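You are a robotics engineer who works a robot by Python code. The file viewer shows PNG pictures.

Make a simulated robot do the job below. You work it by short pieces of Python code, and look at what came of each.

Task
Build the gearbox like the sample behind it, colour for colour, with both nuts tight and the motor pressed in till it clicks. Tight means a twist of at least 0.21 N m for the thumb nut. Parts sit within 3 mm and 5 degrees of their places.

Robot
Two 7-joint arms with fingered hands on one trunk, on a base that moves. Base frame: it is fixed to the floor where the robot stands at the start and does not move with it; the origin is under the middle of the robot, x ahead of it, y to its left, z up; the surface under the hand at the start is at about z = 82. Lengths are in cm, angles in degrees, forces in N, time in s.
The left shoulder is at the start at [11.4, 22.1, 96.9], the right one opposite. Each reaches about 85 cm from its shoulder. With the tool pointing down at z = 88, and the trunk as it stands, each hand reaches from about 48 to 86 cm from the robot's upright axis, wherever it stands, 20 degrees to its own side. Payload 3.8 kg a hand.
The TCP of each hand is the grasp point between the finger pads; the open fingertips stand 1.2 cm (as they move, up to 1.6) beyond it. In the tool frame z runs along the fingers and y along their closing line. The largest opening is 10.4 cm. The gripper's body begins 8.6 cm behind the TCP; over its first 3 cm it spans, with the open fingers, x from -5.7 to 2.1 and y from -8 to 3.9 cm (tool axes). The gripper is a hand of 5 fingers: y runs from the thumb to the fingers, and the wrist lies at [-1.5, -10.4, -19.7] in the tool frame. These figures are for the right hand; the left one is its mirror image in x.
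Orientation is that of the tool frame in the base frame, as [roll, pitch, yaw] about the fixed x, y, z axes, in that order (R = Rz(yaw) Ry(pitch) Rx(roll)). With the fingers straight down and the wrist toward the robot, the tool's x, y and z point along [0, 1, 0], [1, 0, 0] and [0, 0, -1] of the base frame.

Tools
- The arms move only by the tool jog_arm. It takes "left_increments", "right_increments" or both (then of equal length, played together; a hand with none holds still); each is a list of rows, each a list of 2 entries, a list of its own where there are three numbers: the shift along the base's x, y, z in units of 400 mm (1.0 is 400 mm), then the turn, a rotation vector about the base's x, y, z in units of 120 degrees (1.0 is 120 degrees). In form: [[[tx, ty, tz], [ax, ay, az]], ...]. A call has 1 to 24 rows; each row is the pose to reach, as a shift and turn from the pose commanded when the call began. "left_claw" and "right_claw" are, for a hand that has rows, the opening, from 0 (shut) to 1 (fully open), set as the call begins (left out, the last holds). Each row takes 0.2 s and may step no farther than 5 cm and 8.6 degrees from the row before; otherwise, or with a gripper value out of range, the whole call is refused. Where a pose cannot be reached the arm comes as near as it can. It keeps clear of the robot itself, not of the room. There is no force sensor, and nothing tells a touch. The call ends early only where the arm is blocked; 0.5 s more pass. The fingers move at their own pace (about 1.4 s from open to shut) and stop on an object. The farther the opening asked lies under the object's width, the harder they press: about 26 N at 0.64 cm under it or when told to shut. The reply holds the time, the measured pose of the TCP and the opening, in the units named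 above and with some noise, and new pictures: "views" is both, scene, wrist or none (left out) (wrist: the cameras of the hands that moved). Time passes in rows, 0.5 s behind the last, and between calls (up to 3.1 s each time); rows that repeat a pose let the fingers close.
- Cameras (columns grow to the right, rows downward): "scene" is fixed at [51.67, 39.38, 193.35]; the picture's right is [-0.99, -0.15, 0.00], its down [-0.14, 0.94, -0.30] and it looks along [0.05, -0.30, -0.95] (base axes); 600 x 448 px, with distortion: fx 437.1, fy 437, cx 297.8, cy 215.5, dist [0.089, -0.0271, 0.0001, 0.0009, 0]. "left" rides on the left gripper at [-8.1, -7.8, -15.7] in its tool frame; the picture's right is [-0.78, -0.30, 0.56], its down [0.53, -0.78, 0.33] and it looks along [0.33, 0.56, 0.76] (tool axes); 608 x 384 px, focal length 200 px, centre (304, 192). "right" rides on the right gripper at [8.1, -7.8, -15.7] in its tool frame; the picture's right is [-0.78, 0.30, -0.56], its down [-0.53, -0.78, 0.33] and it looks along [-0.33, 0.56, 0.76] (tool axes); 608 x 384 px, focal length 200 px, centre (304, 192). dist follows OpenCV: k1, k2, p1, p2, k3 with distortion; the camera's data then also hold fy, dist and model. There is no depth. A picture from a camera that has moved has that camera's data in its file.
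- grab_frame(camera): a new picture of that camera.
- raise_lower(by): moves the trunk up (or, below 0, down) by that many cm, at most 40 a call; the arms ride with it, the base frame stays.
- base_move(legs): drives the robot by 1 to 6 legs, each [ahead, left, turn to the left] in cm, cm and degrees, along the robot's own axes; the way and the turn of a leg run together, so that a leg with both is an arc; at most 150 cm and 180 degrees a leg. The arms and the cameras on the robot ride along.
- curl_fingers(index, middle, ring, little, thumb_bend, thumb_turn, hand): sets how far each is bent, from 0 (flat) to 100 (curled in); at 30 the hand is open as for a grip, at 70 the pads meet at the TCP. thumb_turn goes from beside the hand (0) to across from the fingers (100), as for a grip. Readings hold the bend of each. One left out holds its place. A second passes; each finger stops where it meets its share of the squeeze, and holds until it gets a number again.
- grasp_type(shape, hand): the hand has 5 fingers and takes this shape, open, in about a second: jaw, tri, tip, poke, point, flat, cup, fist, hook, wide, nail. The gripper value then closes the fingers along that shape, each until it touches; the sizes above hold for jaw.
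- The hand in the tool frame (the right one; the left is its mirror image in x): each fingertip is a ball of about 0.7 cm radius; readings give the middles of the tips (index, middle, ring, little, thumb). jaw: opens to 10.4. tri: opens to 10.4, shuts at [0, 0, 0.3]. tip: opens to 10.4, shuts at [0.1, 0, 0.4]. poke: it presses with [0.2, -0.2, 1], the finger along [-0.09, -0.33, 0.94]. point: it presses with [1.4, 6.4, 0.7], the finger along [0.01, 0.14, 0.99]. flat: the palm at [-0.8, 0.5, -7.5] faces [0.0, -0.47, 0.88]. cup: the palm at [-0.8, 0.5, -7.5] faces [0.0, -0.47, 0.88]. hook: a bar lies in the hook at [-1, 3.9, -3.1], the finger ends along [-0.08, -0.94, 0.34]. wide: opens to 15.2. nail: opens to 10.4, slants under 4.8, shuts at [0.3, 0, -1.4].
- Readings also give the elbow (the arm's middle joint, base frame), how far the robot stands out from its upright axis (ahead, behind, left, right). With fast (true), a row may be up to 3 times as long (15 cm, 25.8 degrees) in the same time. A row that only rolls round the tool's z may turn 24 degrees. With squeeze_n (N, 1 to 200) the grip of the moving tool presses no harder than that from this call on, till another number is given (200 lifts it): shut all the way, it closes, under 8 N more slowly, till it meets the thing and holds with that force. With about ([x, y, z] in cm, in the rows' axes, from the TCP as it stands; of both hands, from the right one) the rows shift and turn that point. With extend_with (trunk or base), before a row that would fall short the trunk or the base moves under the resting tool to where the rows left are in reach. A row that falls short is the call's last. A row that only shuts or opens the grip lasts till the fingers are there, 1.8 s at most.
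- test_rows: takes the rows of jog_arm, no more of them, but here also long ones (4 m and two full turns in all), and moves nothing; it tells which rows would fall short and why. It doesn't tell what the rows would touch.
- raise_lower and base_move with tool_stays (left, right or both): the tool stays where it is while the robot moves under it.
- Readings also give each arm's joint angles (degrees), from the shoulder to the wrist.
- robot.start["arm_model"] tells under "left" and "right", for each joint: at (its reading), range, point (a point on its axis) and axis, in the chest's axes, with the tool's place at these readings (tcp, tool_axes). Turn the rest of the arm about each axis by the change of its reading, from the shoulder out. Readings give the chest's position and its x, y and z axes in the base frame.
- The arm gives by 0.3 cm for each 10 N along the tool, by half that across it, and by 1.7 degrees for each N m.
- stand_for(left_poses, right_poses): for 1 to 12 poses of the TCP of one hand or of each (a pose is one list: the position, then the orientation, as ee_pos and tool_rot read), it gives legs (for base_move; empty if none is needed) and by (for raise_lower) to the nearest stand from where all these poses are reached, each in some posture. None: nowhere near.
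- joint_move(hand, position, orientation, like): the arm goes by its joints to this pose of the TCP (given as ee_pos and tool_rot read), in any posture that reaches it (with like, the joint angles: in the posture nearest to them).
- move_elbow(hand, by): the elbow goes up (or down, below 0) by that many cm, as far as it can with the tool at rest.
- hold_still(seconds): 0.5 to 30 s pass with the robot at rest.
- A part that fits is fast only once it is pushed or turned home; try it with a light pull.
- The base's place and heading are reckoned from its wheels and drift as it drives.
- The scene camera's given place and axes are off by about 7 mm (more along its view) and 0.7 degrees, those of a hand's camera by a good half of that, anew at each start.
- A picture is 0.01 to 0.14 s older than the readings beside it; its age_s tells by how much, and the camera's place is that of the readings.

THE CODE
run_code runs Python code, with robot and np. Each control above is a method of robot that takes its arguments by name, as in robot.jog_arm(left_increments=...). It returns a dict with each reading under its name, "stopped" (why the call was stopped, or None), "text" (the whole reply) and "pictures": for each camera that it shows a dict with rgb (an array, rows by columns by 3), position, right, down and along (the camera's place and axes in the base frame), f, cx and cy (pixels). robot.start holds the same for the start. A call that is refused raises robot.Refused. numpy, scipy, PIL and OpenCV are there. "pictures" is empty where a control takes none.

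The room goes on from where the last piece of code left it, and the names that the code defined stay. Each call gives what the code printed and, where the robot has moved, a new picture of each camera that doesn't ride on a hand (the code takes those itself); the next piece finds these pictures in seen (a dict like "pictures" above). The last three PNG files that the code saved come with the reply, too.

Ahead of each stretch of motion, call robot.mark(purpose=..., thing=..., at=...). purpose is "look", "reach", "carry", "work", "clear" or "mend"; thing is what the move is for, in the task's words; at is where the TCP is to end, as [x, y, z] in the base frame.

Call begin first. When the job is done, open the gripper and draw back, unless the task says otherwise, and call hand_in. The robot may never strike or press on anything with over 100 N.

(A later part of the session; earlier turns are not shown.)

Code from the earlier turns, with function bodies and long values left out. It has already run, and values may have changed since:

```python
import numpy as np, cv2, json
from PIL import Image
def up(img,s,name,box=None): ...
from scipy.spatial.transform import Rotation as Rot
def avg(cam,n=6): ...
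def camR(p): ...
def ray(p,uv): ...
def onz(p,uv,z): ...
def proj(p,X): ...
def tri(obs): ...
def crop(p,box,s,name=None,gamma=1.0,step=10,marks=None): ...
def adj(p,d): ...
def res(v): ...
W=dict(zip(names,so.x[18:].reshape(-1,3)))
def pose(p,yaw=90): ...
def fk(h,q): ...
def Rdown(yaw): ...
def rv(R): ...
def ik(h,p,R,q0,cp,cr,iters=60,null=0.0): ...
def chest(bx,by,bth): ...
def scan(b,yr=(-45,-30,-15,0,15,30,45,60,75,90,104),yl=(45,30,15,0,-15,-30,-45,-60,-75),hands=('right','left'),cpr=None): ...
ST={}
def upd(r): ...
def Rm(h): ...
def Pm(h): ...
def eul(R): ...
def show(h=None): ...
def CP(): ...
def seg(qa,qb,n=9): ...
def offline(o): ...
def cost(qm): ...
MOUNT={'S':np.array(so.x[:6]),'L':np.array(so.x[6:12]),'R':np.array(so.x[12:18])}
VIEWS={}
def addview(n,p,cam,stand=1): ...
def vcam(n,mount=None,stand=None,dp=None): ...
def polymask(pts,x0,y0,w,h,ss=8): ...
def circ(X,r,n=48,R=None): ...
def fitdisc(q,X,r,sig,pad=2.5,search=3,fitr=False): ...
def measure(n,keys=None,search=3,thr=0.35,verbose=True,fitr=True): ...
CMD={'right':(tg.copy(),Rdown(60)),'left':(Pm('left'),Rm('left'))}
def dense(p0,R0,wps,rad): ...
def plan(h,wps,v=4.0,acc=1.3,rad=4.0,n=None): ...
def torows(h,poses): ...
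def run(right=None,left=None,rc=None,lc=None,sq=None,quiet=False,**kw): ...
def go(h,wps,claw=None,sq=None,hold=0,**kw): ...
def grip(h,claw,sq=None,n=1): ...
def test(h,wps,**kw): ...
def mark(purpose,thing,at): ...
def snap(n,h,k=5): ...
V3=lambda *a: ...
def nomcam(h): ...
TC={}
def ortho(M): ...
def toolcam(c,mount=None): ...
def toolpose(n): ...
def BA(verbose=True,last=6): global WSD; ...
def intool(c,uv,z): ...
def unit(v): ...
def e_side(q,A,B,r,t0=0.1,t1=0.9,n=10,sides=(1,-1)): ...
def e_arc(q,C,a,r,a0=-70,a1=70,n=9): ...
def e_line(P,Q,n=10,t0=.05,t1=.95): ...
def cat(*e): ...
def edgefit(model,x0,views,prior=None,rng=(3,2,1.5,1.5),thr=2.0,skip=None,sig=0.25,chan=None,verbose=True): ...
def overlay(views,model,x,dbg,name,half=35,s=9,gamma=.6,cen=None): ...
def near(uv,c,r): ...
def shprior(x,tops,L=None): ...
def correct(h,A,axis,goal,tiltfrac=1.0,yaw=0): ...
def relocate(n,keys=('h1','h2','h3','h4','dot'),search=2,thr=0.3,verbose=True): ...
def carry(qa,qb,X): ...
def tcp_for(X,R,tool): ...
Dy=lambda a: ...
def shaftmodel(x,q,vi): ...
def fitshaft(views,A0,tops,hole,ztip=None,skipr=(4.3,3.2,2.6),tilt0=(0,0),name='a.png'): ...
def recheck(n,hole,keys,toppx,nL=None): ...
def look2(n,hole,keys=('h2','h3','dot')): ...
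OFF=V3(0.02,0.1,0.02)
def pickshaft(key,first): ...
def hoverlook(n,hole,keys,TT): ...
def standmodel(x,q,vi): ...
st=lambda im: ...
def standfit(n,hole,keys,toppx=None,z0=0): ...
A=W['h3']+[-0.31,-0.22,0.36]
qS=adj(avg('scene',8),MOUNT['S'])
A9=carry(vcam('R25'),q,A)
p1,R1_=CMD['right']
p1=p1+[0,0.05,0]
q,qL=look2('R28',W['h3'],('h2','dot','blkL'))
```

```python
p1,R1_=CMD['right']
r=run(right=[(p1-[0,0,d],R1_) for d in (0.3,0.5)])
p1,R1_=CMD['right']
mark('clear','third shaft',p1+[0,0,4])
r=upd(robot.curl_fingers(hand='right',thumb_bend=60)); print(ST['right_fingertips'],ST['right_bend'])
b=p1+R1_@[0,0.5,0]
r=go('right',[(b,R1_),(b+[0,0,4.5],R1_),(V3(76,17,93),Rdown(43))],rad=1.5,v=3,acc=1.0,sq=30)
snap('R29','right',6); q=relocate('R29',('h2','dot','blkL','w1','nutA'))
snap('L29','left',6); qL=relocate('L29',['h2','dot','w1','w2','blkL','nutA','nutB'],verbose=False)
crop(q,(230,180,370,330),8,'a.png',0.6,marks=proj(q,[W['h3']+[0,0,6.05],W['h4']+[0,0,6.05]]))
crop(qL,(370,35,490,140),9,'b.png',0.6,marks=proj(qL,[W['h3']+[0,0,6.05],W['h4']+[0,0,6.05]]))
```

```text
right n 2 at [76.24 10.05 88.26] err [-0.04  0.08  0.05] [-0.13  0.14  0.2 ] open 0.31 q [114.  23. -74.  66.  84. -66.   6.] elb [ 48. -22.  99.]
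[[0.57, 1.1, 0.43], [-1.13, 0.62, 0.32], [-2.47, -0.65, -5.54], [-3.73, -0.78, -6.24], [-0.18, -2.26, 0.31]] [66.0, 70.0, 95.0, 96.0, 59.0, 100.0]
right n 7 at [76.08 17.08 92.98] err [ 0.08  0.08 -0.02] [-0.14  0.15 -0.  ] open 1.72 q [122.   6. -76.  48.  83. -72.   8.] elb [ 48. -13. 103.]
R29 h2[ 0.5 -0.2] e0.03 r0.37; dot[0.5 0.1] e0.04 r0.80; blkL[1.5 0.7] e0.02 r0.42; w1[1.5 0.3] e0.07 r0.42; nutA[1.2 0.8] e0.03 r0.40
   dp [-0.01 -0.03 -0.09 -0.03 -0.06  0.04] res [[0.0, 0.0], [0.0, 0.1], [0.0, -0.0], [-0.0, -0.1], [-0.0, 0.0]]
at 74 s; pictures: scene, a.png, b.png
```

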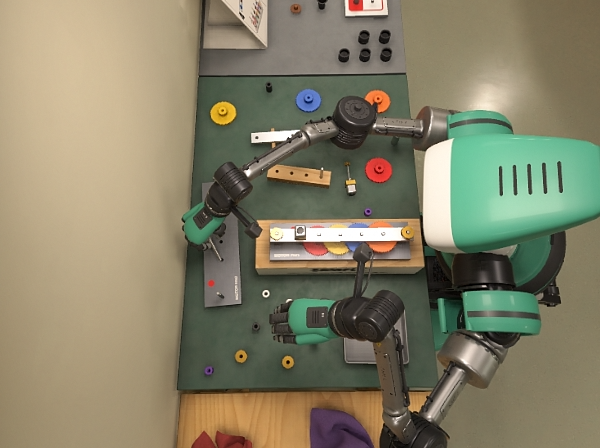

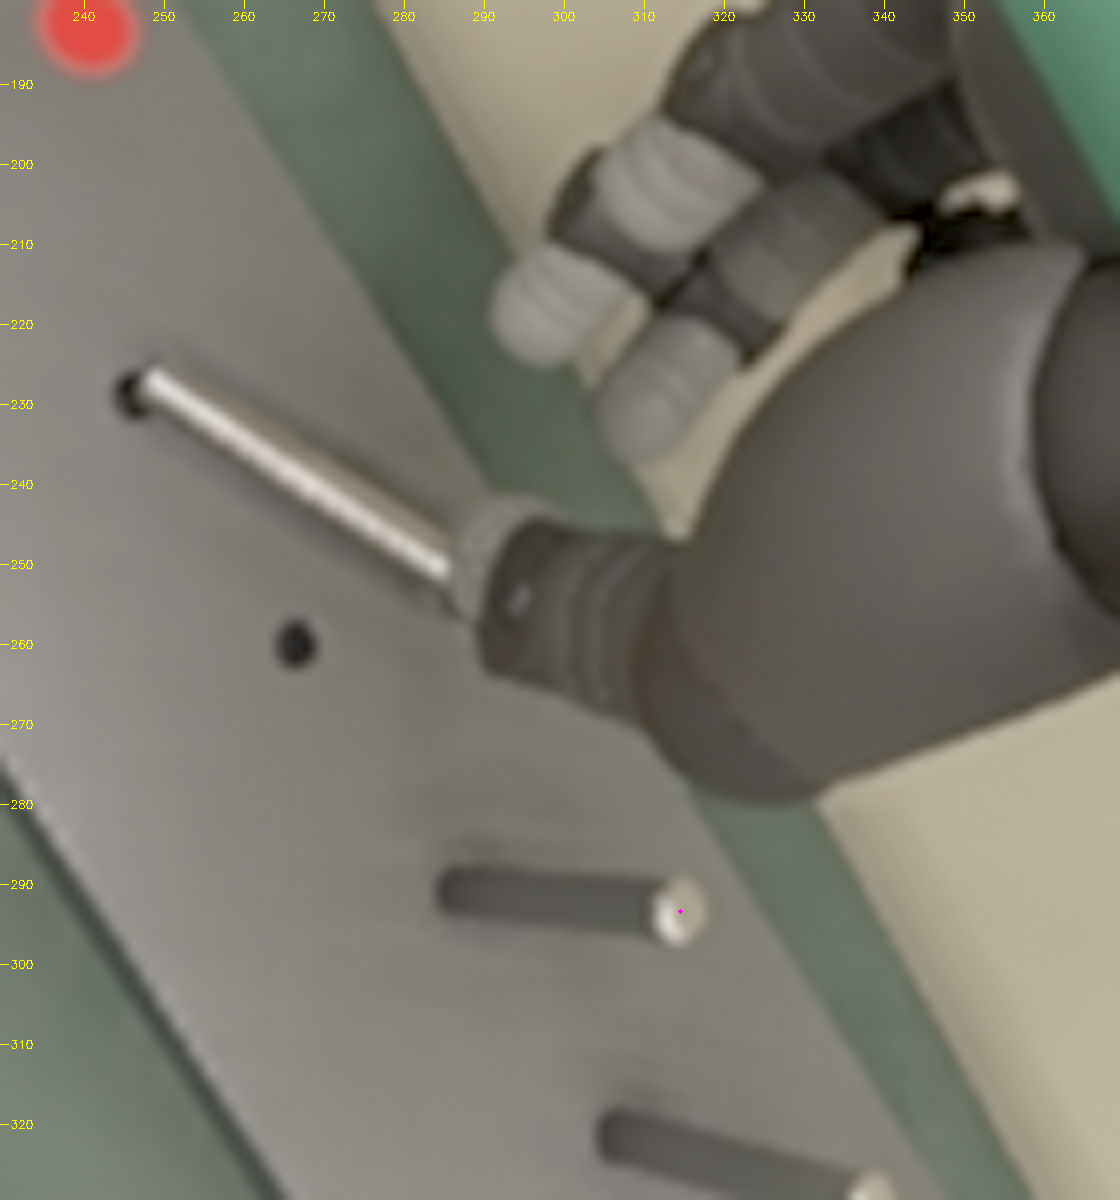

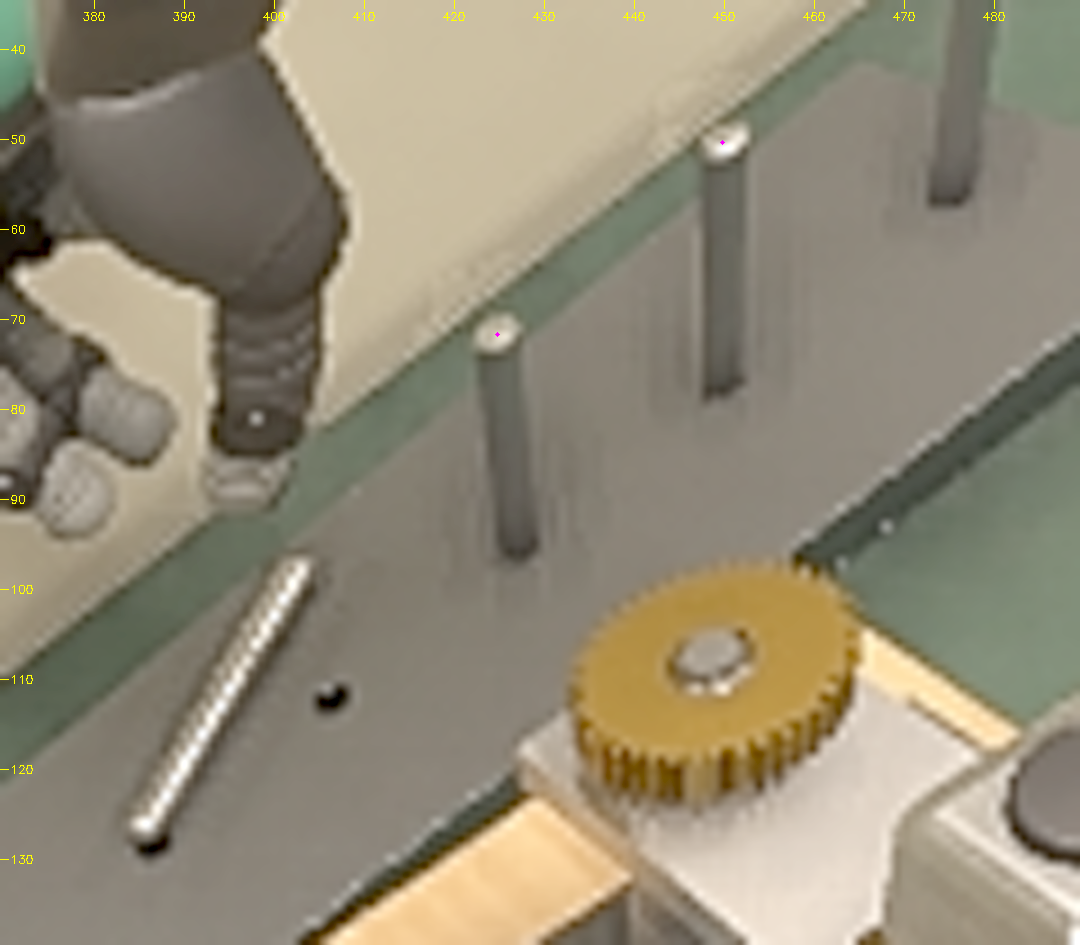

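```python
zr=W['h1'][2]+0.39
E1=onz(qL,(385.4,126.7),zr);E2=onz(qL,(402.7,97.2),zr); print(E1,E2,np.linalg.norm(E2-E1),onz(q,(248.3,226.3),zr),onz(q,(286,249.2),zr))
def rodm(x,q,vi):
    A=V3(x[0],x[1],zr);B=V3(x[2],x[3],zr); return e_side(q,A,B,0.39,0.12,0.75 if vi==0 else 0.9,12)
x,sd,dbg=edgefit(rodm,np.r_[E1[:2],E2[:2]],[q,qL],prior=lambda x:np.r_[(x[:2]-E1[:2])/.15,(x[2:]-E2[:2])/.15],rng=(1.2,1,1))
E1=V3(x[0],x[1],zr);E2=V3(x[2],x[3],zr); MID=(E1+E2)/2; d=unit(E1-E2); YR=np.degrees(np.arctan2(d[1],d[0]))-90; print(MID,YR)
overlay([q,qL],rodm,x,dbg,'b.png',half=30,s=10)
mark('mend','fallen shaft',MID)
r=upd(robot.grasp_type(shape='nail',hand='right')); print(ST['right_fingertips'],ST['right_bend'],ST['right_opening'])
r=go('right',[(MID+[0,0,3]-OFF,Rdown(YR))],claw=0.18,n=6); print(ST['right_fingertips'],ST['right_bend'])
snap('R30','right',6); q=relocate('R30',('h2','dot','blkL','w1','nutA'),verbose=False)
snap('L30','left',6); qL=relocate('L30',['h2','dot','w1','w2','blkL','nutA','nutB'],verbose=False)
tp,tR=toolpose('R30'); tips=tp+np.array(ST['right_fingertips'])[[0,4]]@tR.T
a=crop(q,(255,180,355,280),8,None,0.6,marks=proj(q,tips)); b=crop(qL,(355,70,421,136),12,None,0.6,marks=proj(qL,tips))
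Image.fromarray(np.hstack([a[:792],b[:792]])).save('a.png')
```

```text
[74.61 19.57 84.24] [79.32 13.87 84.24] 7.393621963726703 [74.52 19.69 84.24] [78.47 15.05 84.24]
fit [74.769, 19.671, 79.333, 13.882] sd [0.144, 0.18, 0.096, 0.119] n [19, 21] med 0.21 px
[77.05 16.78 84.24] 38.250968513672404
[[-0.02, 5.83, 0.29], [-0.93, -0.57, -4.39], [-2.47, -0.65, -5.54], [-3.73, -0.78, -6.24], [0.03, -5.84, 0.21]] [31.0, 91.0, 95.0, 96.0, 33.0, 98.0] 9.91
right n 6 at [76.98 16.72 87.25] err [-0.05  0.04  0.03] [ 0.11 -0.3   0.05] open 2.41 q [118.   8. -80.  53.  78. -66.  16.] elb [ 48. -15. 101.]
[[0.29, 1.7, -1.47], [-0.99, -0.43, -4.74], [-2.43, -0.8, -5.53], [-3.73, -0.78, -6.24], [0.18, -2.09, -1.51]] [72.0, 93.0, 95.0, 96.0, 50.0, 100.0]
at 77 s; pictures: scene, b.png, a.png
```

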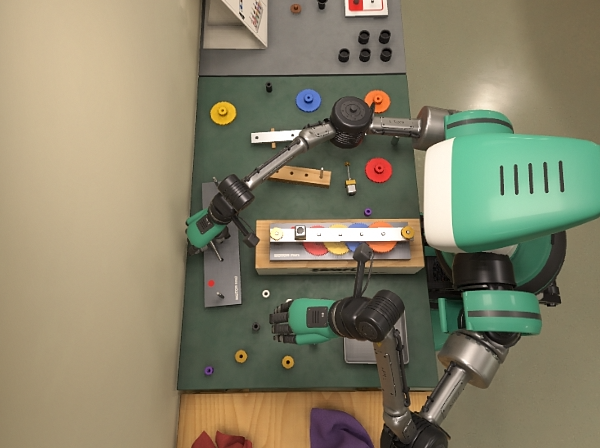

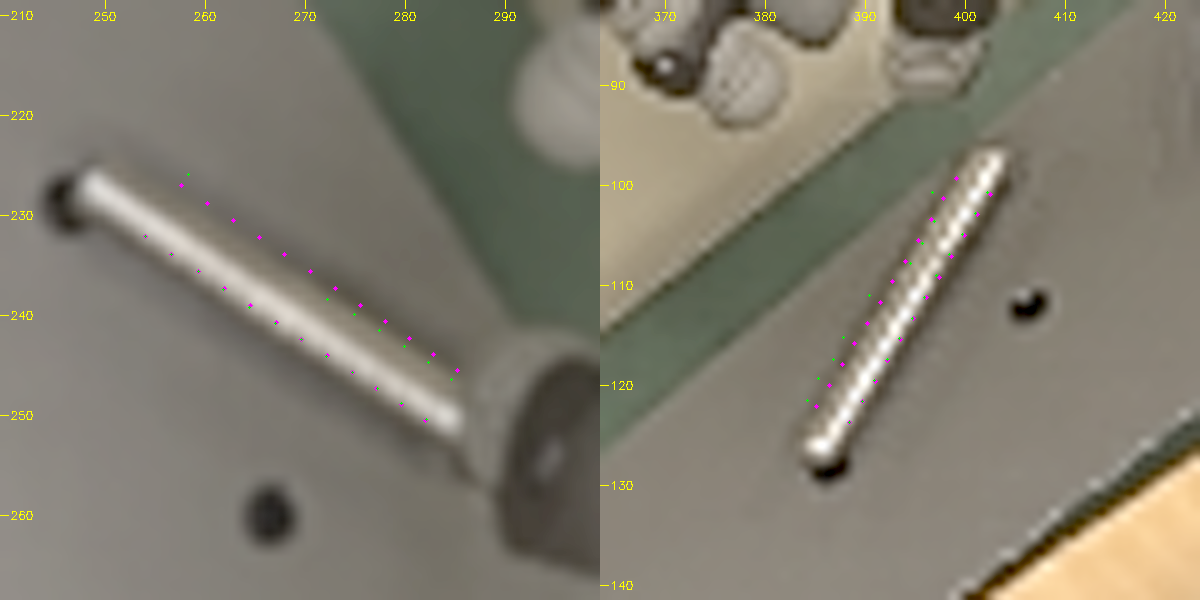

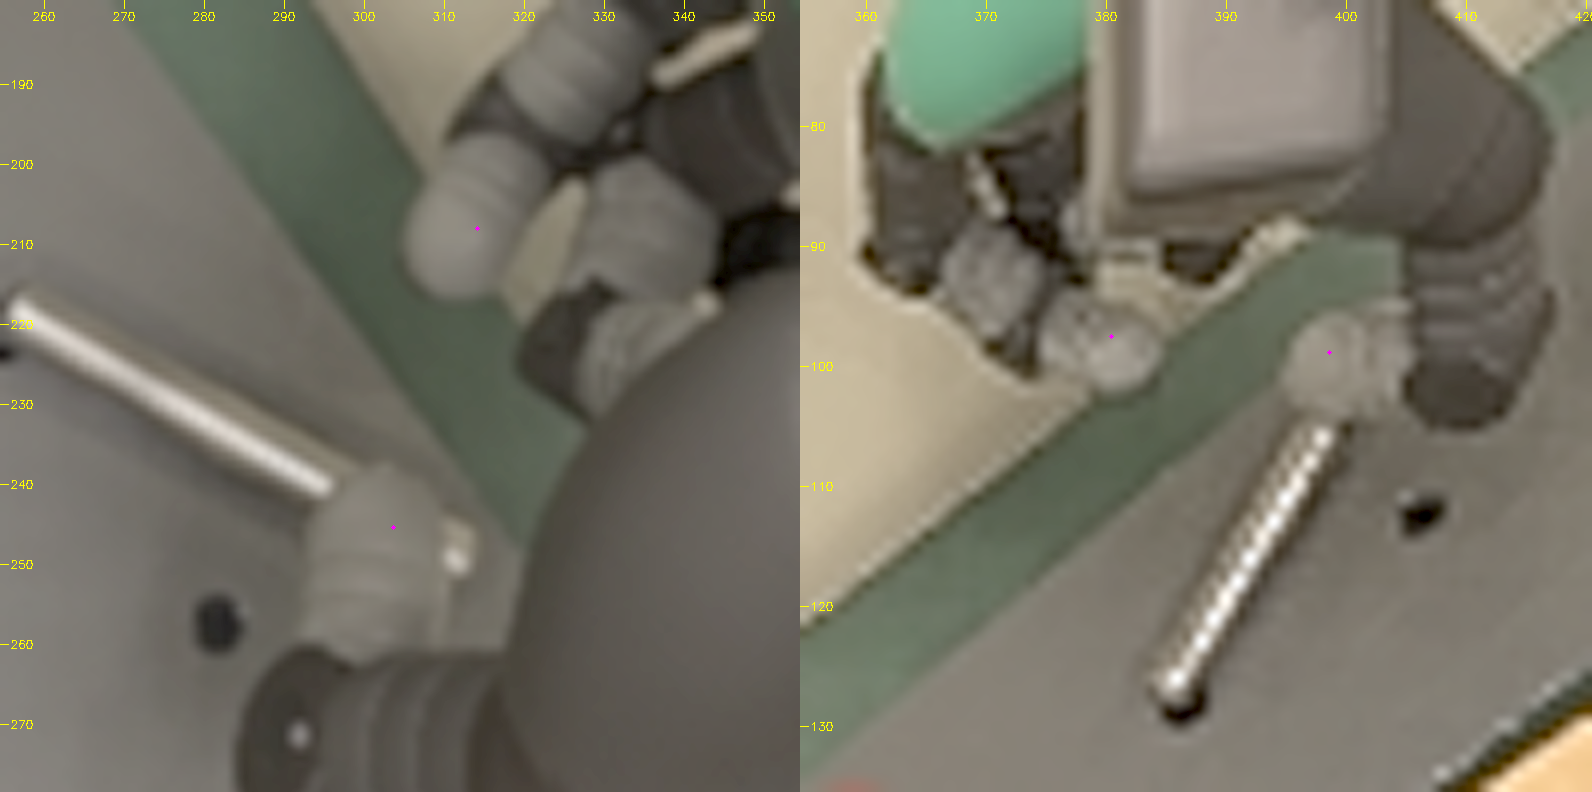

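```python
RN=Rdown(YR); off=toolpose('R30')[0]-CMD['right'][0]; print(off)
g=tcp_for(MID,RN,[0.24,-0.17,0])-off; g[2]=83.2
r=run(right=[(V3(g[0],g[1],z),RN) for z in (86.3,85.0,84.0,83.5,83.2)],rc=0.14); print(ST['right_fingertips'],ST['right_bend'])
def lookRL(n,cen,keys=('h2','dot','blkL','w1','nutA'),half=40,name='a.png',extra=None):
    snap(n,'right',5); q=relocate(n,keys,verbose=False)
    snap('Lt','left',5); qL=relocate('Lt',['dot','w1','w2','blkL','nutA','nutB'],verbose=False); VIEWS.pop('Lt')
    tp,tR=toolpose(n); tips=tp+np.array(ST['right_fingertips'])[[0,4]]@tR.T
    if extra is not None: tips=np.vstack([tips,extra])
    c=proj(q,cen).astype(int); a=crop(q,(c[0]-half,c[1]-half,c[0]+half,c[1]+half),360//half,None,0.6,marks=proj(q,tips))
    c=proj(qL,cen).astype(int); h2=half*3//4; b=crop(qL,(c[0]-h2,c[1]-h2,c[0]+h2,c[1]+h2),360//h2,None,0.6,marks=proj(qL,tips))
    H=min(a.shape[0],b.shape[0]); Image.fromarray(np.hstack([a[:H],b[:H]])).save(name); print('tool-cmd',tp-CMD['right'][0]); return q,qL
q,qL=lookRL('R31',MID)
```

```text
[-0.09  0.11  0.19]
right n 5 at [77.45 16.49 83.2 ] err [ 0.03 -0.09  0.  ] [ 0.11 -0.3  -0.05] open 1.54 q [114.   9. -81.  55.  76. -63.  17.] elb [ 48. -15.  99.]
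[[0.36, 1.41, -1.44], [-0.94, -0.39, -4.7], [-2.48, -0.7, -5.5], [-3.73, -0.78, -6.24], [0.34, -1.47, -1.59]] [73.0, 93.0, 95.0, 96.0, 50.0, 100.0]
tool-cmd [-0.05  0.08  0.12]
at 79 s; pictures: scene, a.png
```

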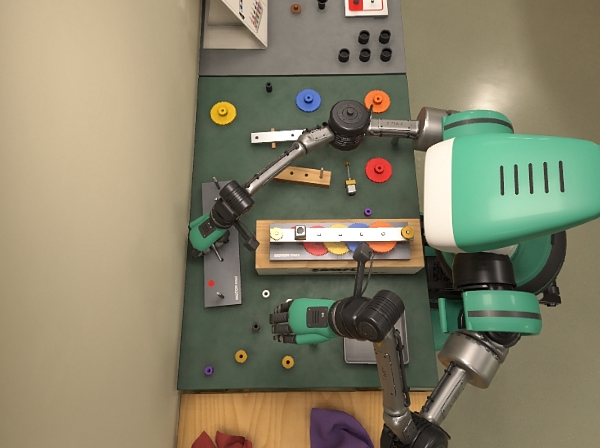

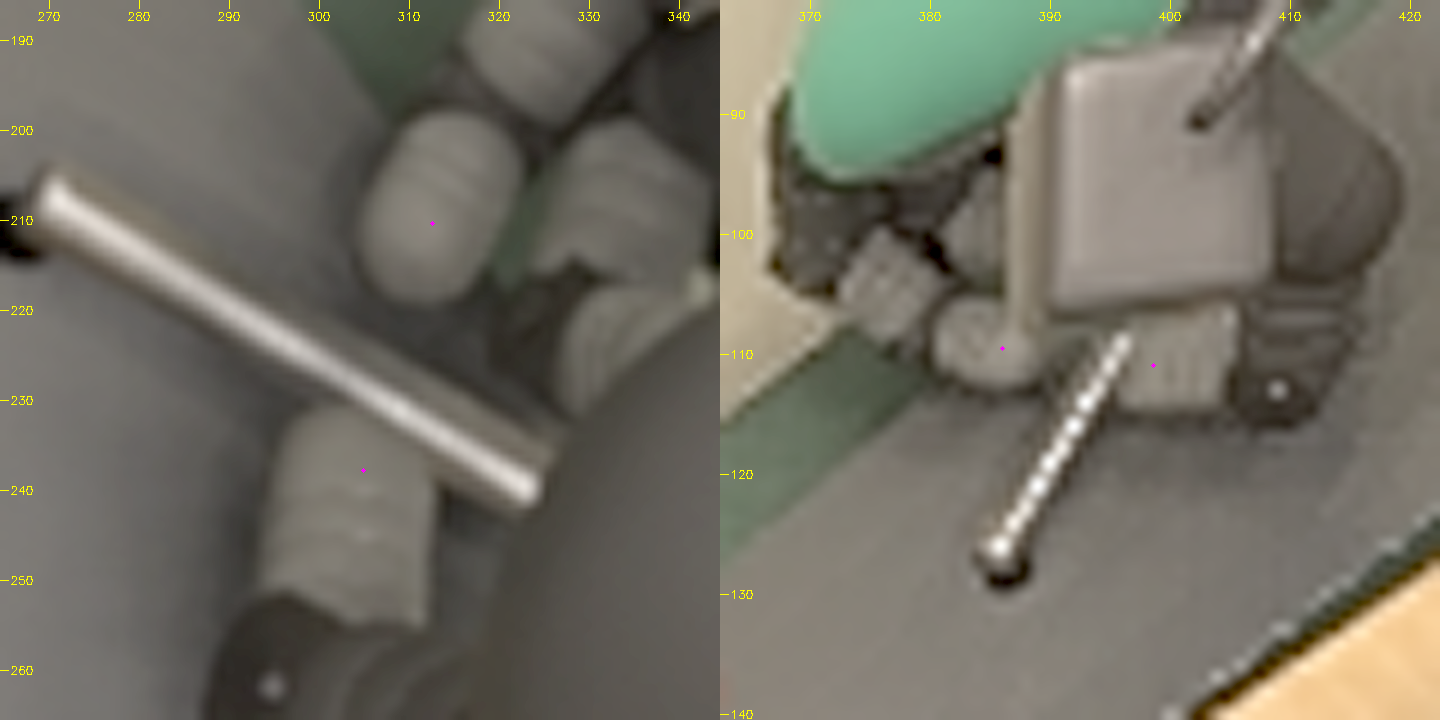

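```python
p1,_=CMD['right']
r=run(right=[(p1-[0,0,0.15],RN)]); print(ST['right_fingertips'])
r=grip('right',0.0,sq=5)
q,qL=lookRL('R32',MID,name='b.png')
p1,_=CMD['right']
r=run(right=[(p1+[0,0,z],RN) for z in (0.5,1.2,1.6)]); print(ST['right_fingertips'])
q,qL=lookRL('R33',MID+[0,0,1.4])
```

```text
right n 1 at [77.45 16.5  83.23] err [ 0.03 -0.08  0.18] [ 0.17 -0.38 -0.05] open 1.42 q [113.   9. -81.  55.  76. -62.  17.] elb [ 48. -15.  98.]
[[0.36, 1.41, -1.44], [-0.94, -0.39, -4.7], [-2.48, -0.7, -5.5], [-3.73, -0.78, -6.24], [0.34, -1.49, -1.5]]
right n 1 at [77.44 16.78 83.43] err [0.02 0.2  0.38] [ 0.23 -0.45 -0.05] open 0.69 q [113.   9. -81.  55.  76. -62.  17.] elb [ 48. -15.  98.]
tips [[0.38, 0.95, -1.48], [-0.94, -0.39, -4.7], [-2.48, -0.7, -5.5], [-3.73, -0.78, -6.24], [0.2, -1.02, -1.53]] [75.0, 93.0, 95.0, 96.0, 50.0, 100.0]
tool-cmd [-0.08  0.17  0.32]
right n 3 at [77.51 16.49 84.63] err [ 0.09 -0.09 -0.02] [-0.16 -0.12  0.05] open 0.33 q [114.   9. -80.  54.  76. -64.  16.] elb [ 48. -15.  99.]
[[0.4, 0.68, -1.37], [-0.85, -0.28, -5.59], [-2.51, -0.73, -6.3], [-3.58, -0.63, -6.78], [0.26, -1.0, -1.43]]
tool-cmd [-0.11  0.02  0.04]
at 81 s; pictures: scene, b.png, a.png
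```

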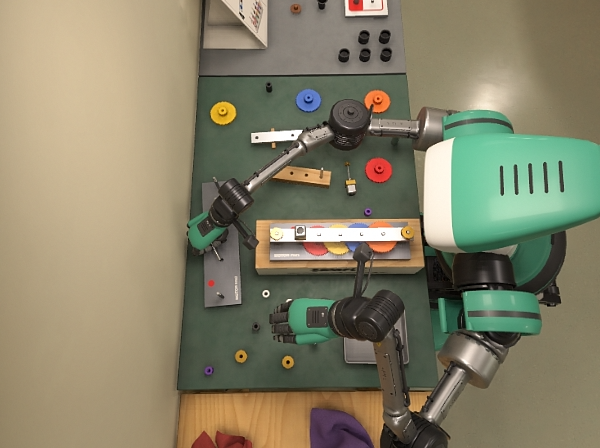

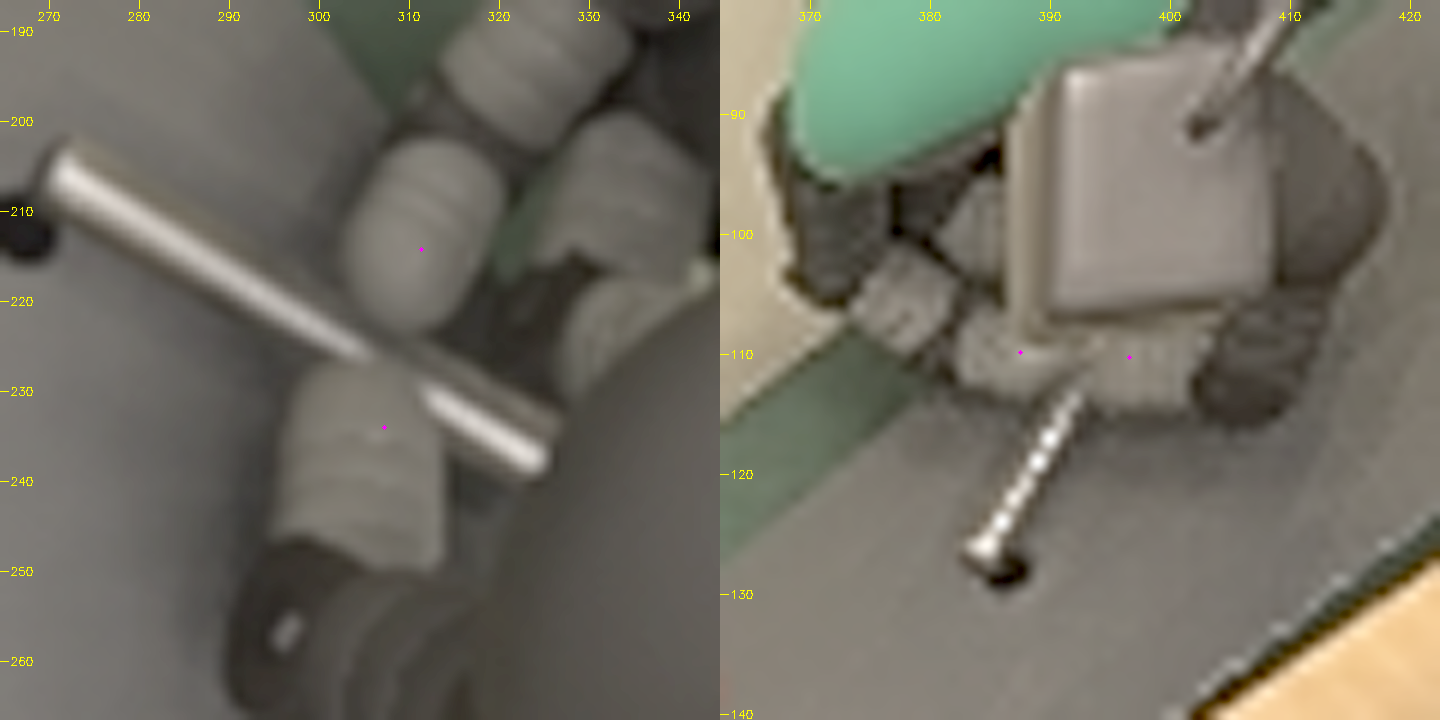

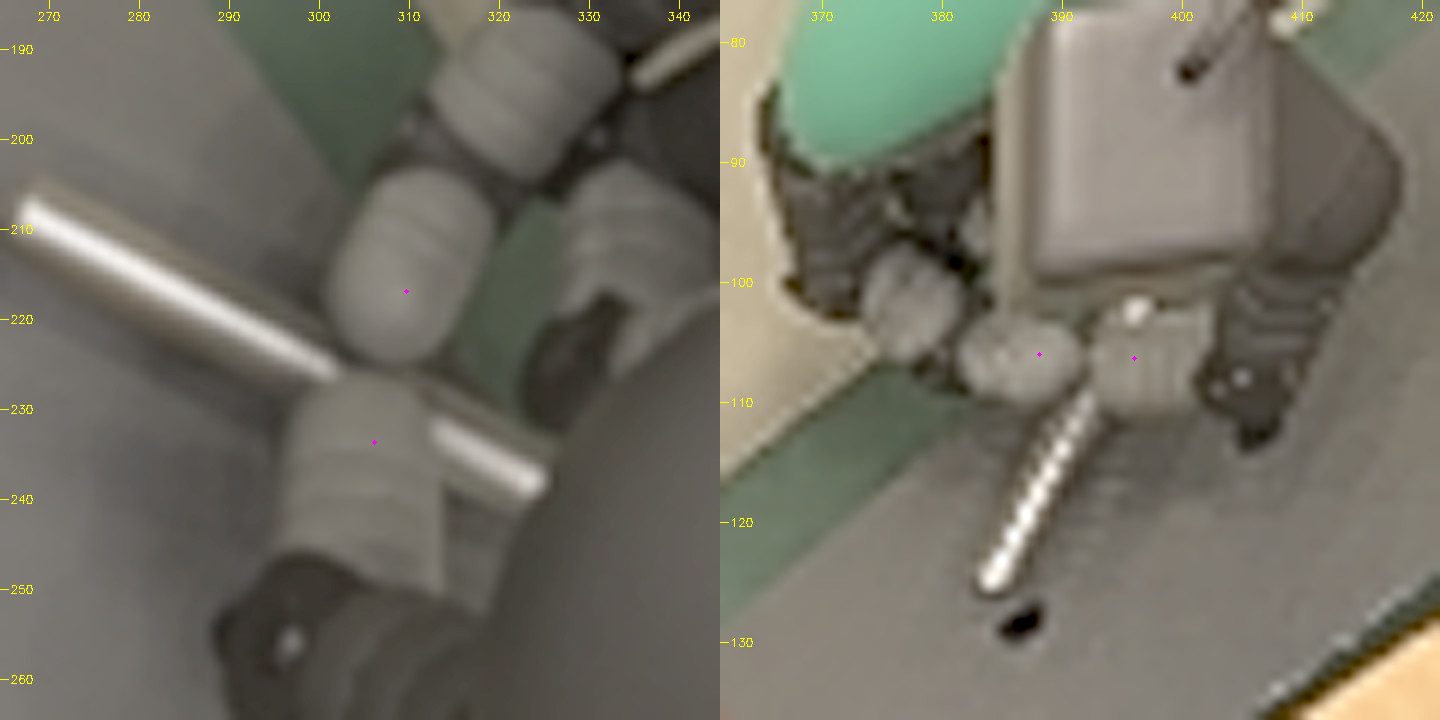

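```python
En,e=tri([(q,(267,207.3)),(qL,(384,124.6))]); print(En,e)
tp,tR=toolpose('R33'); print('near end in tool',tR.T@(En-tp))
qS=adj(avg('scene',6),MOUNT['S'])
a=crop(q,(250,185,350,265),9,None,0.6); b=crop(qS,(195,230,235,270),18,None,0.6,marks=proj(qS,[En,W['h1']]))
Image.fromarray(np.hstack([a,b])).save('a.png')
```

```text
[74.32 19.69 85.43] [array([-0.,  0.]), array([-0., -0.])]
near end in tool [ 4.28 -0.44 -0.76]
at 81 s; pictures: a.png
```

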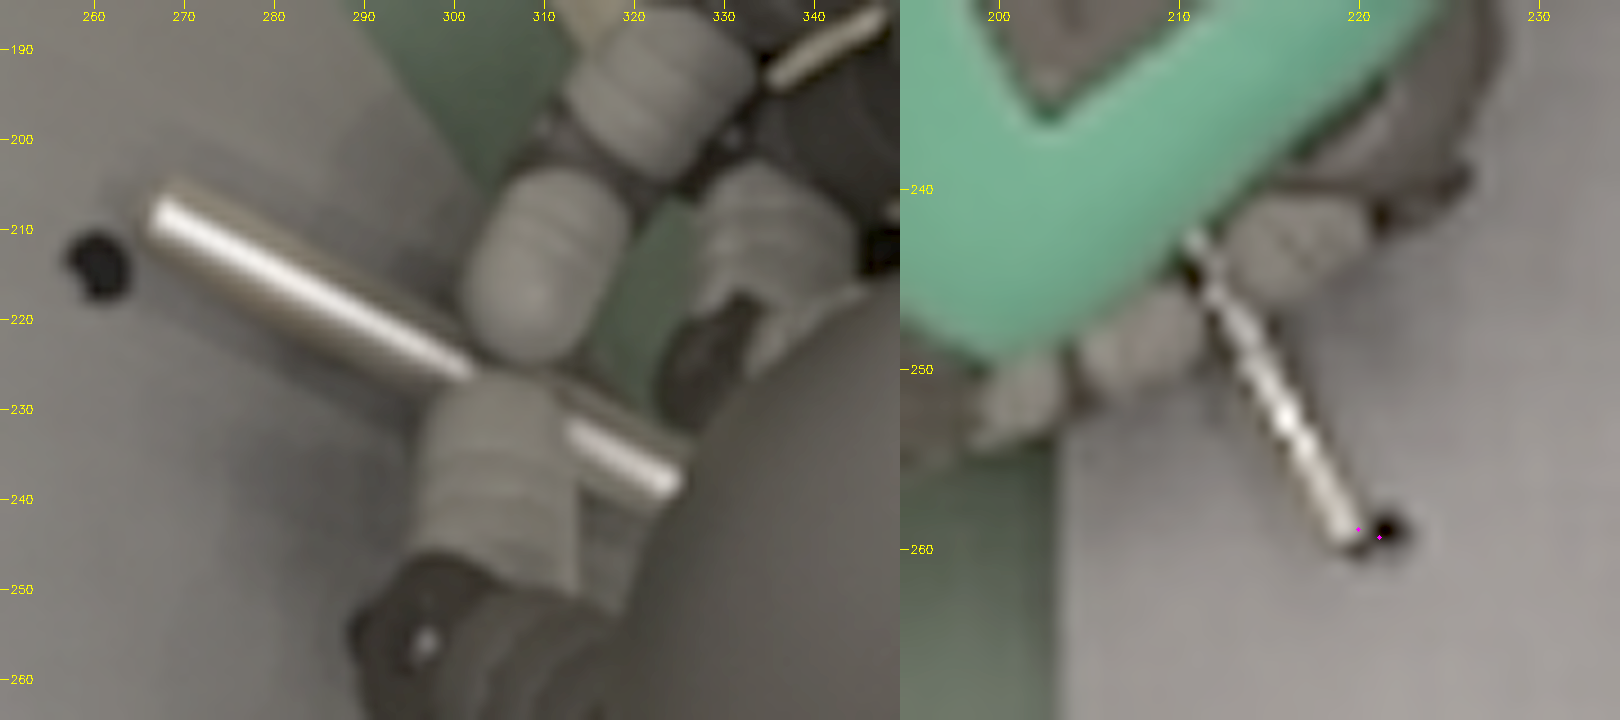

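```python
def Rhor(phi):
    z=V3(np.cos(np.radians(phi)),np.sin(np.radians(phi)),0); x=V3(0,0,1); return np.stack([x,np.cross(z,x),z],1)
def simulate(h,poses,every=2):
    cp,cr=CP(); q=np.array(ST[h+'_joint angles'])
    for i,(p,R) in enumerate(poses):
        q,err,m,pts=ik(h,p,R,q,cp,cr,iters=25,null=0.3)
        if i%every==0 or i==len(poses)-1: print(i,p,'q',np.round(q),'err %.1f m %.0f'%(err,m.min()),'elb',np.round(pts[3]),'wr',np.round(pts[5]),'cam',np.round(p+R@TC[h[0].upper()][0]))
p1,_=CMD['right']; HP=V3(72.5,17,99); RH=Rhor(112)
wps=[(p1+[0,0,7],RN),(V3(75,16.8,96.5),Rot.from_rotvec(0.2*rv(RH@RN.T)).as_matrix()@RN),(HP,RH)]
pl=plan('right',wps,v=3.0,acc=0.6); simulate('right',pl); test('right',wps,v=3.0,acc=0.6)
cp,cr=CP()
for y in (10,0,-15,-30):
    q_,err,m,pts=ik('left',HP+[0,0,5],Rdown(y),ST['left_joint angles'],cp,cr,iters=50,null=1); print(y,q_,err,m.min(),pts[3],pts[5])
    q_,err,m,pts=ik('left',W['h1']+[0,0,4.5],Rdown(y),ST['left_joint angles'],cp,cr,iters=50,null=1); print('  h1',q_,err,m.min(),pts[3],pts[5],W['h1']+[0,0,4.5]+Rdown(y)@TC['L'][0])
```

```text
0 [77.42 16.58 84.94] q [115.   9. -80.  54.  76. -64.  16.] err 0.0 m 32 elb [ 48. -15.  99.] wr [ 70.   9. 105.] cam [ 66.  18. 101.]
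2 [77.42 16.58 87.26] q [116.   8. -78.  52.  77. -67.  15.] err 0.0 m 31 elb [ 48. -15. 100.] wr [ 70.   9. 107.] cam [ 66.  18. 103.]
4 [77.16 16.6  91.31] q [120.   6. -76.  49.  80. -70.  13.] err 0.0 m 29 elb [ 48. -14. 102.] wr [ 70.   8. 111.] cam [ 66.  18. 107.]
6 [75.99 16.71 94.53] q [120.   9. -71.  50.  84. -71.  16.] err 0.0 m 32 elb [ 48. -15. 102.] wr [ 70.   6. 113.] cam [ 66.  16. 111.]
8 [74.96 16.8  96.46] q [118.  12. -67.  53.  88. -70.  20.] err 0.0 m 35 elb [ 48. -17. 101.] wr [ 71.   4. 114.] cam [ 67.  14. 114.]
10 [74.54 16.84 96.96] q [114.  15. -63.  56.  92. -68.  23.] err 0.0 m 38 elb [ 48. -19. 100.] wr [ 71.   1. 112.] cam [ 68.  11. 114.]
12 [74.19 16.86 97.31] q [109.  18. -58.  59.  95. -64.  27.] err 0.0 m 41 elb [ 48. -20.  97.] wr [ 72.  -1. 110.] cam [ 69.   9. 114.]
14 [73.83 16.89 97.67] q [104.  20. -54.  63.  98. -61.  30.] err 0.0 m 43 elb [ 48. -21.  95.] wr [ 72.  -3. 108.] cam [ 70.   6. 113.]
16 [73.48 16.92 98.02] q [ 98.  22. -50.  66. 101. -56.  33.] err 0.0 m 45 elb [ 48. -22.  93.] wr [ 72.  -4. 105.] cam [ 70.   4. 112.]
18 [73.12 16.95 98.38] q [ 92.  22. -45.  70. 103. -52.  36.] err 0.0 m 45 elb [ 47. -23.  90.] wr [ 72.  -5. 103.] cam [ 71.   2. 111.]
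20 [72.78 16.98 98.72] q [ 86.  22. -41.  73. 105. -47.  38.] err 0.0 m 45 elb [ 46. -23.  87.] wr [ 71.  -5. 100.] cam [ 71.   1. 109.]
22 [72.57 16.99 98.93] q [ 82.  21. -38.  75. 106. -45.  40.] err 0.0 m 44 elb [ 46. -23.  85.] wr [70. -5. 98.] cam [ 71.  -0. 108.]
24 [72.5 17.  99. ] q [ 80.  20. -36.  76. 105. -44.  40.] err 0.0 m 43 elb [ 45. -22.  84.] wr [70. -5. 97.] cam [ 71.  -0. 107.]
13 every row is in reach
10 [134.38  14.79 -77.7   60.67  72.91 -91.5   46.02] 1.7527842664219635e-14 23.501572589773062 [ 38.67  34.53 108.81] [ 61.96  16.66 123.73]
  h1 [115.24  24.18 -76.57  76.5   60.04 -82.87  52.64] 2.742990284743985e-14 32.126972998860026 [39.27 39.33 99.46] [ 63.8   19.12 108.08] [ 68.09  10.16 104.01]
0 [132.    16.57 -73.71  61.53  74.26 -89.12  36.09] 3.3704148370920405e-14 25.875679605006198 [ 38.78  35.5  107.82] [ 62.06  18.49 123.73]
  h1 [112.63  25.81 -72.69  76.92  62.16 -79.61  41.33] 2.1235257193825366e-14 35.39013710281459 [38.94 40.13 98.38] [ 63.9   20.95 108.08] [ 66.57  11.38 104.01]
-15 [129.11  17.69 -68.62  60.02  78.34 -86.6   19.81] 2.8790580653720045e-14 28.404029699005548 [ 38.99  36.18 106.66] [ 62.8   21.14 123.73]
  h1 [109.68  26.89 -67.86  75.13  68.06 -75.88  22.97] 1.9119313670936315e-14 39.1204936294417 [38.67 40.69 97.21] [ 64.64  23.61 108.08] [ 64.74  13.67 104.01]
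-30 [127.47  16.87 -64.82  55.02  84.28 -85.98   2.11] 2.916455019704401e-14 29.016863343863463 [ 39.31  35.88 106.07] [ 64.21  23.51 123.73]
  h1 [108.06  26.25 -64.22  70.44  76.14 -74.59   3.27] 1.860118134595666e-14 40.40559876744774 [38.79 40.47 96.6 ] [ 66.05  25.98 108.08] [ 63.57  16.35 104.01]
at 81 s; pictures: scene
```

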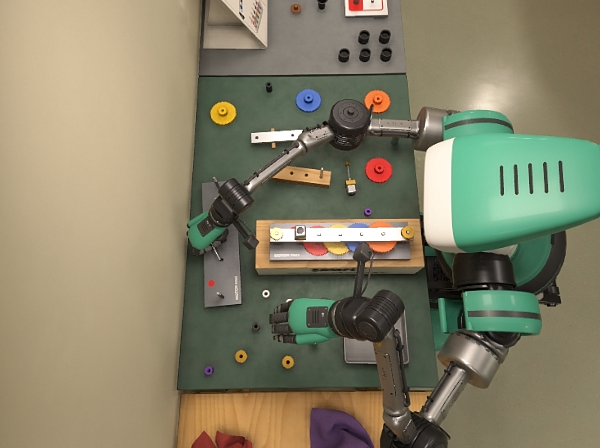

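```python
mark('mend','fallen shaft',HP)
Rhalf=Rot.from_rotvec(0.5*rv(RH@RN.T)).as_matrix()@RN
wps=[(p1+[0,0,7],RN),(V3(75.3,16.8,96.5),Rot.from_rotvec(0.17*rv(RH@RN.T)).as_matrix()@RN),(V3(73.5,17,99),Rhalf)]
r=go('right',wps,v=3.0,acc=0.7); print(ST['right_fingertips'])
q=snap('tmp','right',3); crop(q,(230,170,370,290),7,'a.png',0.6);
```

```text
right n 16 at [73.48 16.96 98.98] err [-0.02 -0.04 -0.02] [ 0.22  0.03 -0.09] open 0.28 q [111.  20. -60.  61. 100. -62.  29.] elb [ 48. -21.  98.]
[[0.4, 0.68, -1.37], [-0.92, -0.34, -5.75], [-2.48, -0.56, -6.43], [-3.57, -0.66, -6.85], [0.26, -1.0, -1.43]]
at 85 s; pictures: scene, a.png
```

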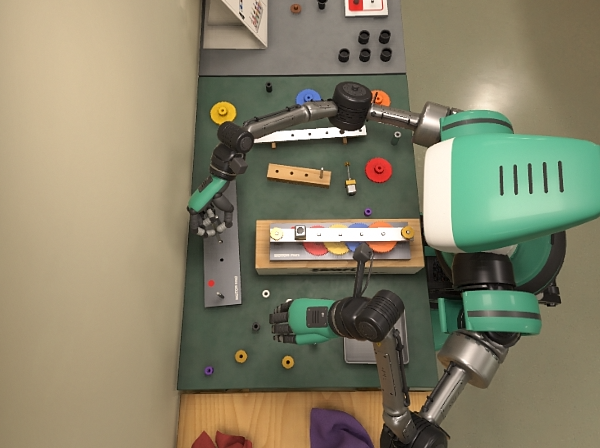

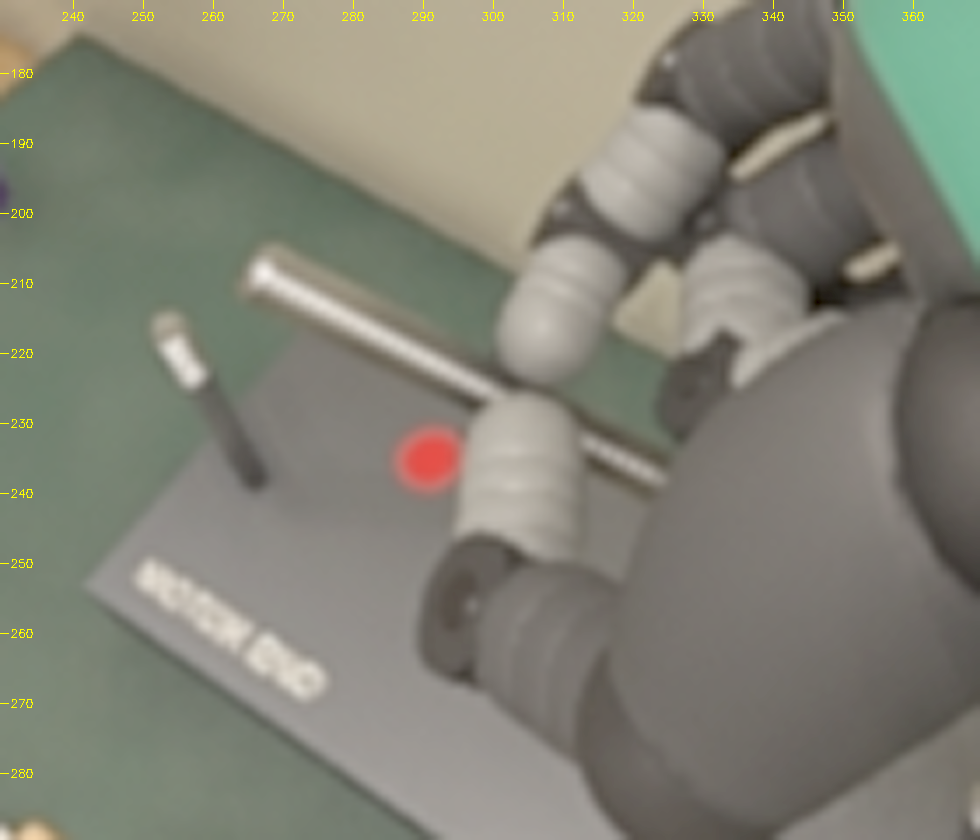

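```python
r=upd(robot.move_elbow(hand='right',by=9)); show('right')
HP=V3(72.5,17,100)
pl=plan('right',[(HP,RH)],v=3.0,acc=0.7); simulate('right',pl,every=3)
```

```text
right pos [73.44, 17.06, 98.91] rot [175.1, -45.1, 123.6] open 0.28 q [131.7, 22.9, -101.5, 60.7, 140.6, -46.1, 17.4] elb [46.46, -22.63, 106.53]
t 86.1 stopped None chest [12.02, 3.89, 98.75] base [4.83, 2.81, 7.9]
0 [73.49 17.   99.01] q [128.  23. -95.  60. 134. -48.  20.] err 0.0 m 30 elb [ 47. -22. 105.] wr [ 71.  -2. 111.] cam [ 69.   8. 115.]
3 [73.29 17.   99.21] q [117.  26. -80.  63. 125. -48.  25.] err 0.0 m 39 elb [ 47. -24. 101.] wr [ 72.  -3. 109.] cam [ 70.   6. 114.]
6 [72.94 17.   99.56] q [105.  28. -66.  68. 123. -44.  30.] err 0.0 m 41 elb [ 47. -25.  96.] wr [ 71.  -5. 104.] cam [ 71.   3. 112.]
9 [72.62 17.   99.88] q [ 93.  27. -54.  73. 122. -39.  34.] err 0.0 m 42 elb [ 46. -25.  90.] wr [ 71.  -5. 100.] cam [ 71.   0. 109.]
12 [ 72.5  17.  100. ] q [ 87.  25. -47.  74. 117. -39.  37.] err 0.0 m 47 elb [ 46. -24.  88.] wr [70. -5. 98.] cam [ 71.  -0. 108.]
at 86 s; pictures: scene
```

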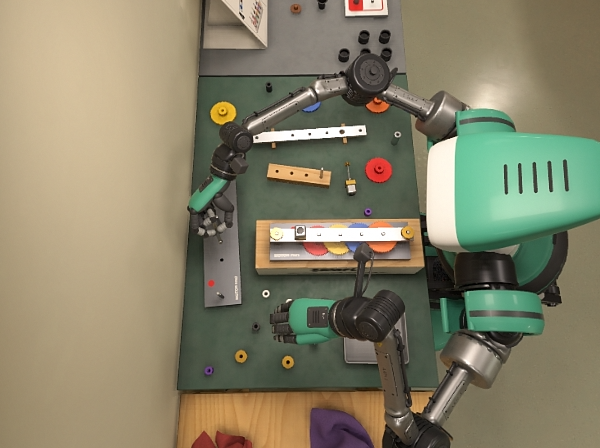

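```python
def simulate(h,poses,every=2,null=0.0):
    cp,cr=CP(); q=np.array(ST[h+'_joint angles'])
    for i,(p,R) in enumerate(poses):
        q,err,m,pts=ik(h,p,R,q,cp,cr,iters=25,null=null)
        if i%every==0 or i==len(poses)-1: print(i,p,'q',np.round(q),'err %.1f m %.0f'%(err,m.min()),'elb',np.round(pts[3]),'wr',np.round(pts[5]),'cam',np.round(p+R@TC[h[0].upper()][0]))
simulate('right',pl,every=3)
R3q=Rot.from_rotvec(0.78*rv(RH@RN.T)).as_matrix()@RN
r=go('right',[(V3(73,17,99.6),R3q)],v=3.0,acc=0.8)
if ST['right_elbow'][2]>99:
    r=go('right',[(HP,RH)],v=3.0,acc=0.8)
q=snap('tmp','right',3); crop(q,(230,170,370,290),7,'a.png',0.6);
```

```text
0 [73.49 17.   99.01] q [ 131.   23. -101.   60.  141.  -46.   17.] err 0.0 m 23 elb [ 46. -22. 106.] wr [ 71.  -2. 111.] cam [ 69.   8. 115.]
3 [73.29 17.   99.21] q [128.  26. -98.  63. 145. -43.  17.] err 0.0 m 19 elb [ 46. -24. 105.] wr [ 72.  -3. 109.] cam [ 70.   6. 114.]
6 [72.94 17.   99.56] q [120.  30. -91.  68. 152. -36.  17.] err 0.0 m 12 elb [ 47. -26. 101.] wr [ 71.  -5. 104.] cam [ 71.   3. 112.]
9 [72.62 17.   99.88] q [110.  33. -84.  73. 160. -30.  14.] err 0.0 m 4 elb [ 46. -27.  97.] wr [ 71.  -5. 100.] cam [ 71.   0. 109.]
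12 [ 72.5  17.  100. ] q [106.  34. -80.  74. 163. -27.  12.] err 0.0 m 1 elb [ 46. -28.  96.] wr [70. -5. 98.] cam [ 71.  -0. 108.]
right n 9 at [72.96 16.94 99.54] err [-0.04 -0.06 -0.06] [ 0.18 -0.    0.18] open 0.28 q [114.  31. -82.  69. 140. -38.  24.] elb [ 47. -26.  99.]
at 88 s; pictures: scene, a.png
```

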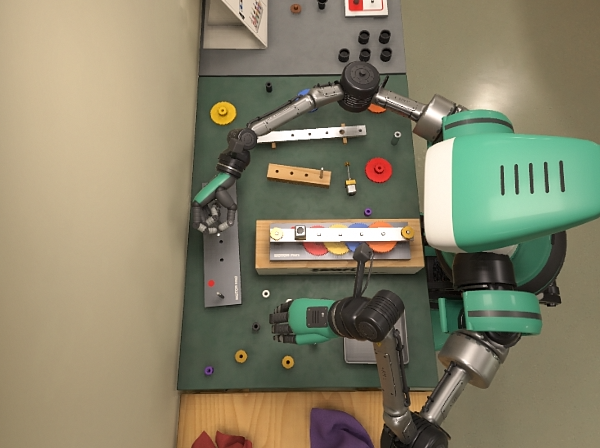

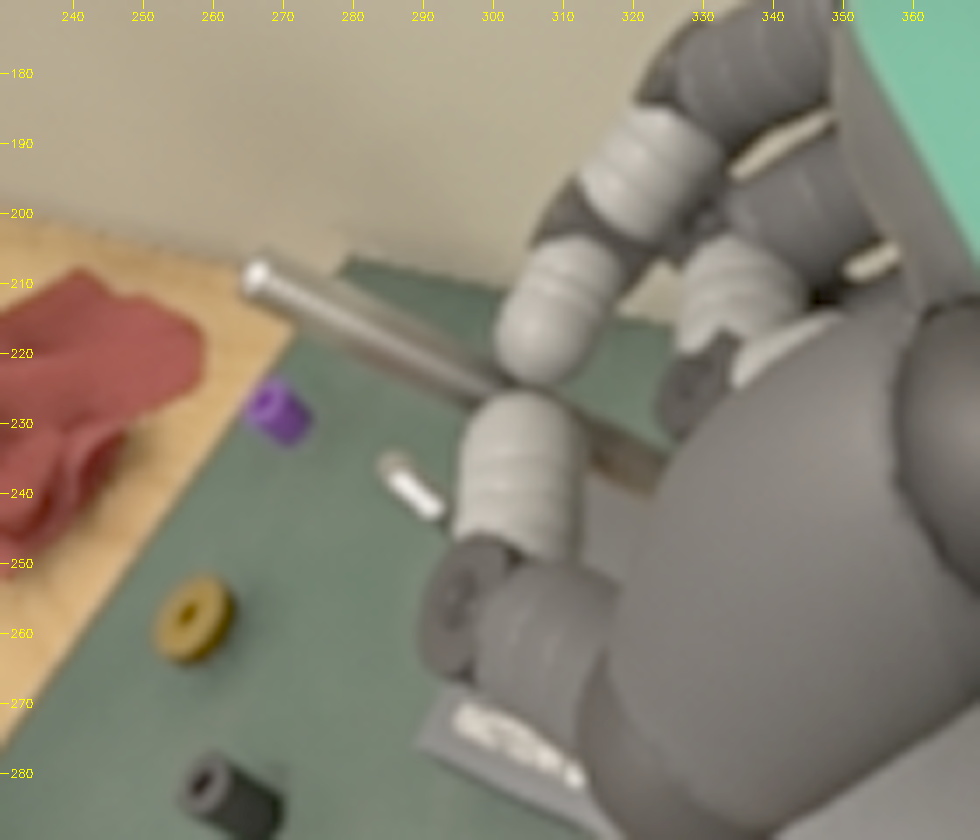

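```python
r=upd(robot.curl_fingers(hand='left',index=69,middle=69,ring=95,little=96,thumb_bend=59,thumb_turn=100)); print(ST['left_fingertips'],ST['left_bend'])
top=HP+RH@[4.3,-0.4,-0.7]; print(top)
RL=Rdown(-15)
CMD['left']=(Pm('left'),Rdown(7.8))
mark('mend','fallen shaft',top+[0,0,-1])
pl=plan('left',[(V3(62,23,109.5),Rdown(-5)),(top+[0,0,2.6],RL)],v=3.0,acc=0.8,rad=6)
pr=plan('right',[(HP,RH)],v=3.0,acc=0.8)
r=run(right=pr,left=pl); print(ST['left_fingertips'],ST['left_bend'])
qR=snap('R34','right',6); qL=snap('L34','left',6)
crop(qL,(0,0,608,384),2.5,'b.png',0.8,step=20); crop(qR,(150,90,400,330),5,'a.png',0.7,step=20)
```

```text
[[-0.73, 1.0, 0.52], [1.1, 1.81, 0.63], [2.84, 0.83, -0.33], [4.17, 1.09, -1.06], [-0.02, -2.21, 0.31]] [66.0, 59.0, 71.0, 67.0, 59.0, 100.0]
[ 72.39  16.2  104.3 ]
right n 13 at [72.47 16.94 99.83] err [-0.03 -0.06 -0.17] [0.28 0.11 0.1 ] open 0.28 q [ 98.  32. -66.  76. 141. -30.  26.] elb [ 47. -27.  92.]
left n 13 at [ 72.29  16.2  106.91] err [-0.1  -0.    0.01] [0.34 0.12 0.  ] open 1.6 q [131.  13. -65.  53.  76. -90.  17.] elb [ 39.  34. 108.]
[[-0.72, 0.78, 0.48], [1.09, 0.85, 0.41], [2.42, -1.57, -5.39], [3.25, -1.79, -4.95], [-0.02, -2.21, 0.31]] [69.0, 69.0, 95.0, 90.0, 59.0, 100.0]
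at 93 s; pictures: scene, b.png, a.png
```

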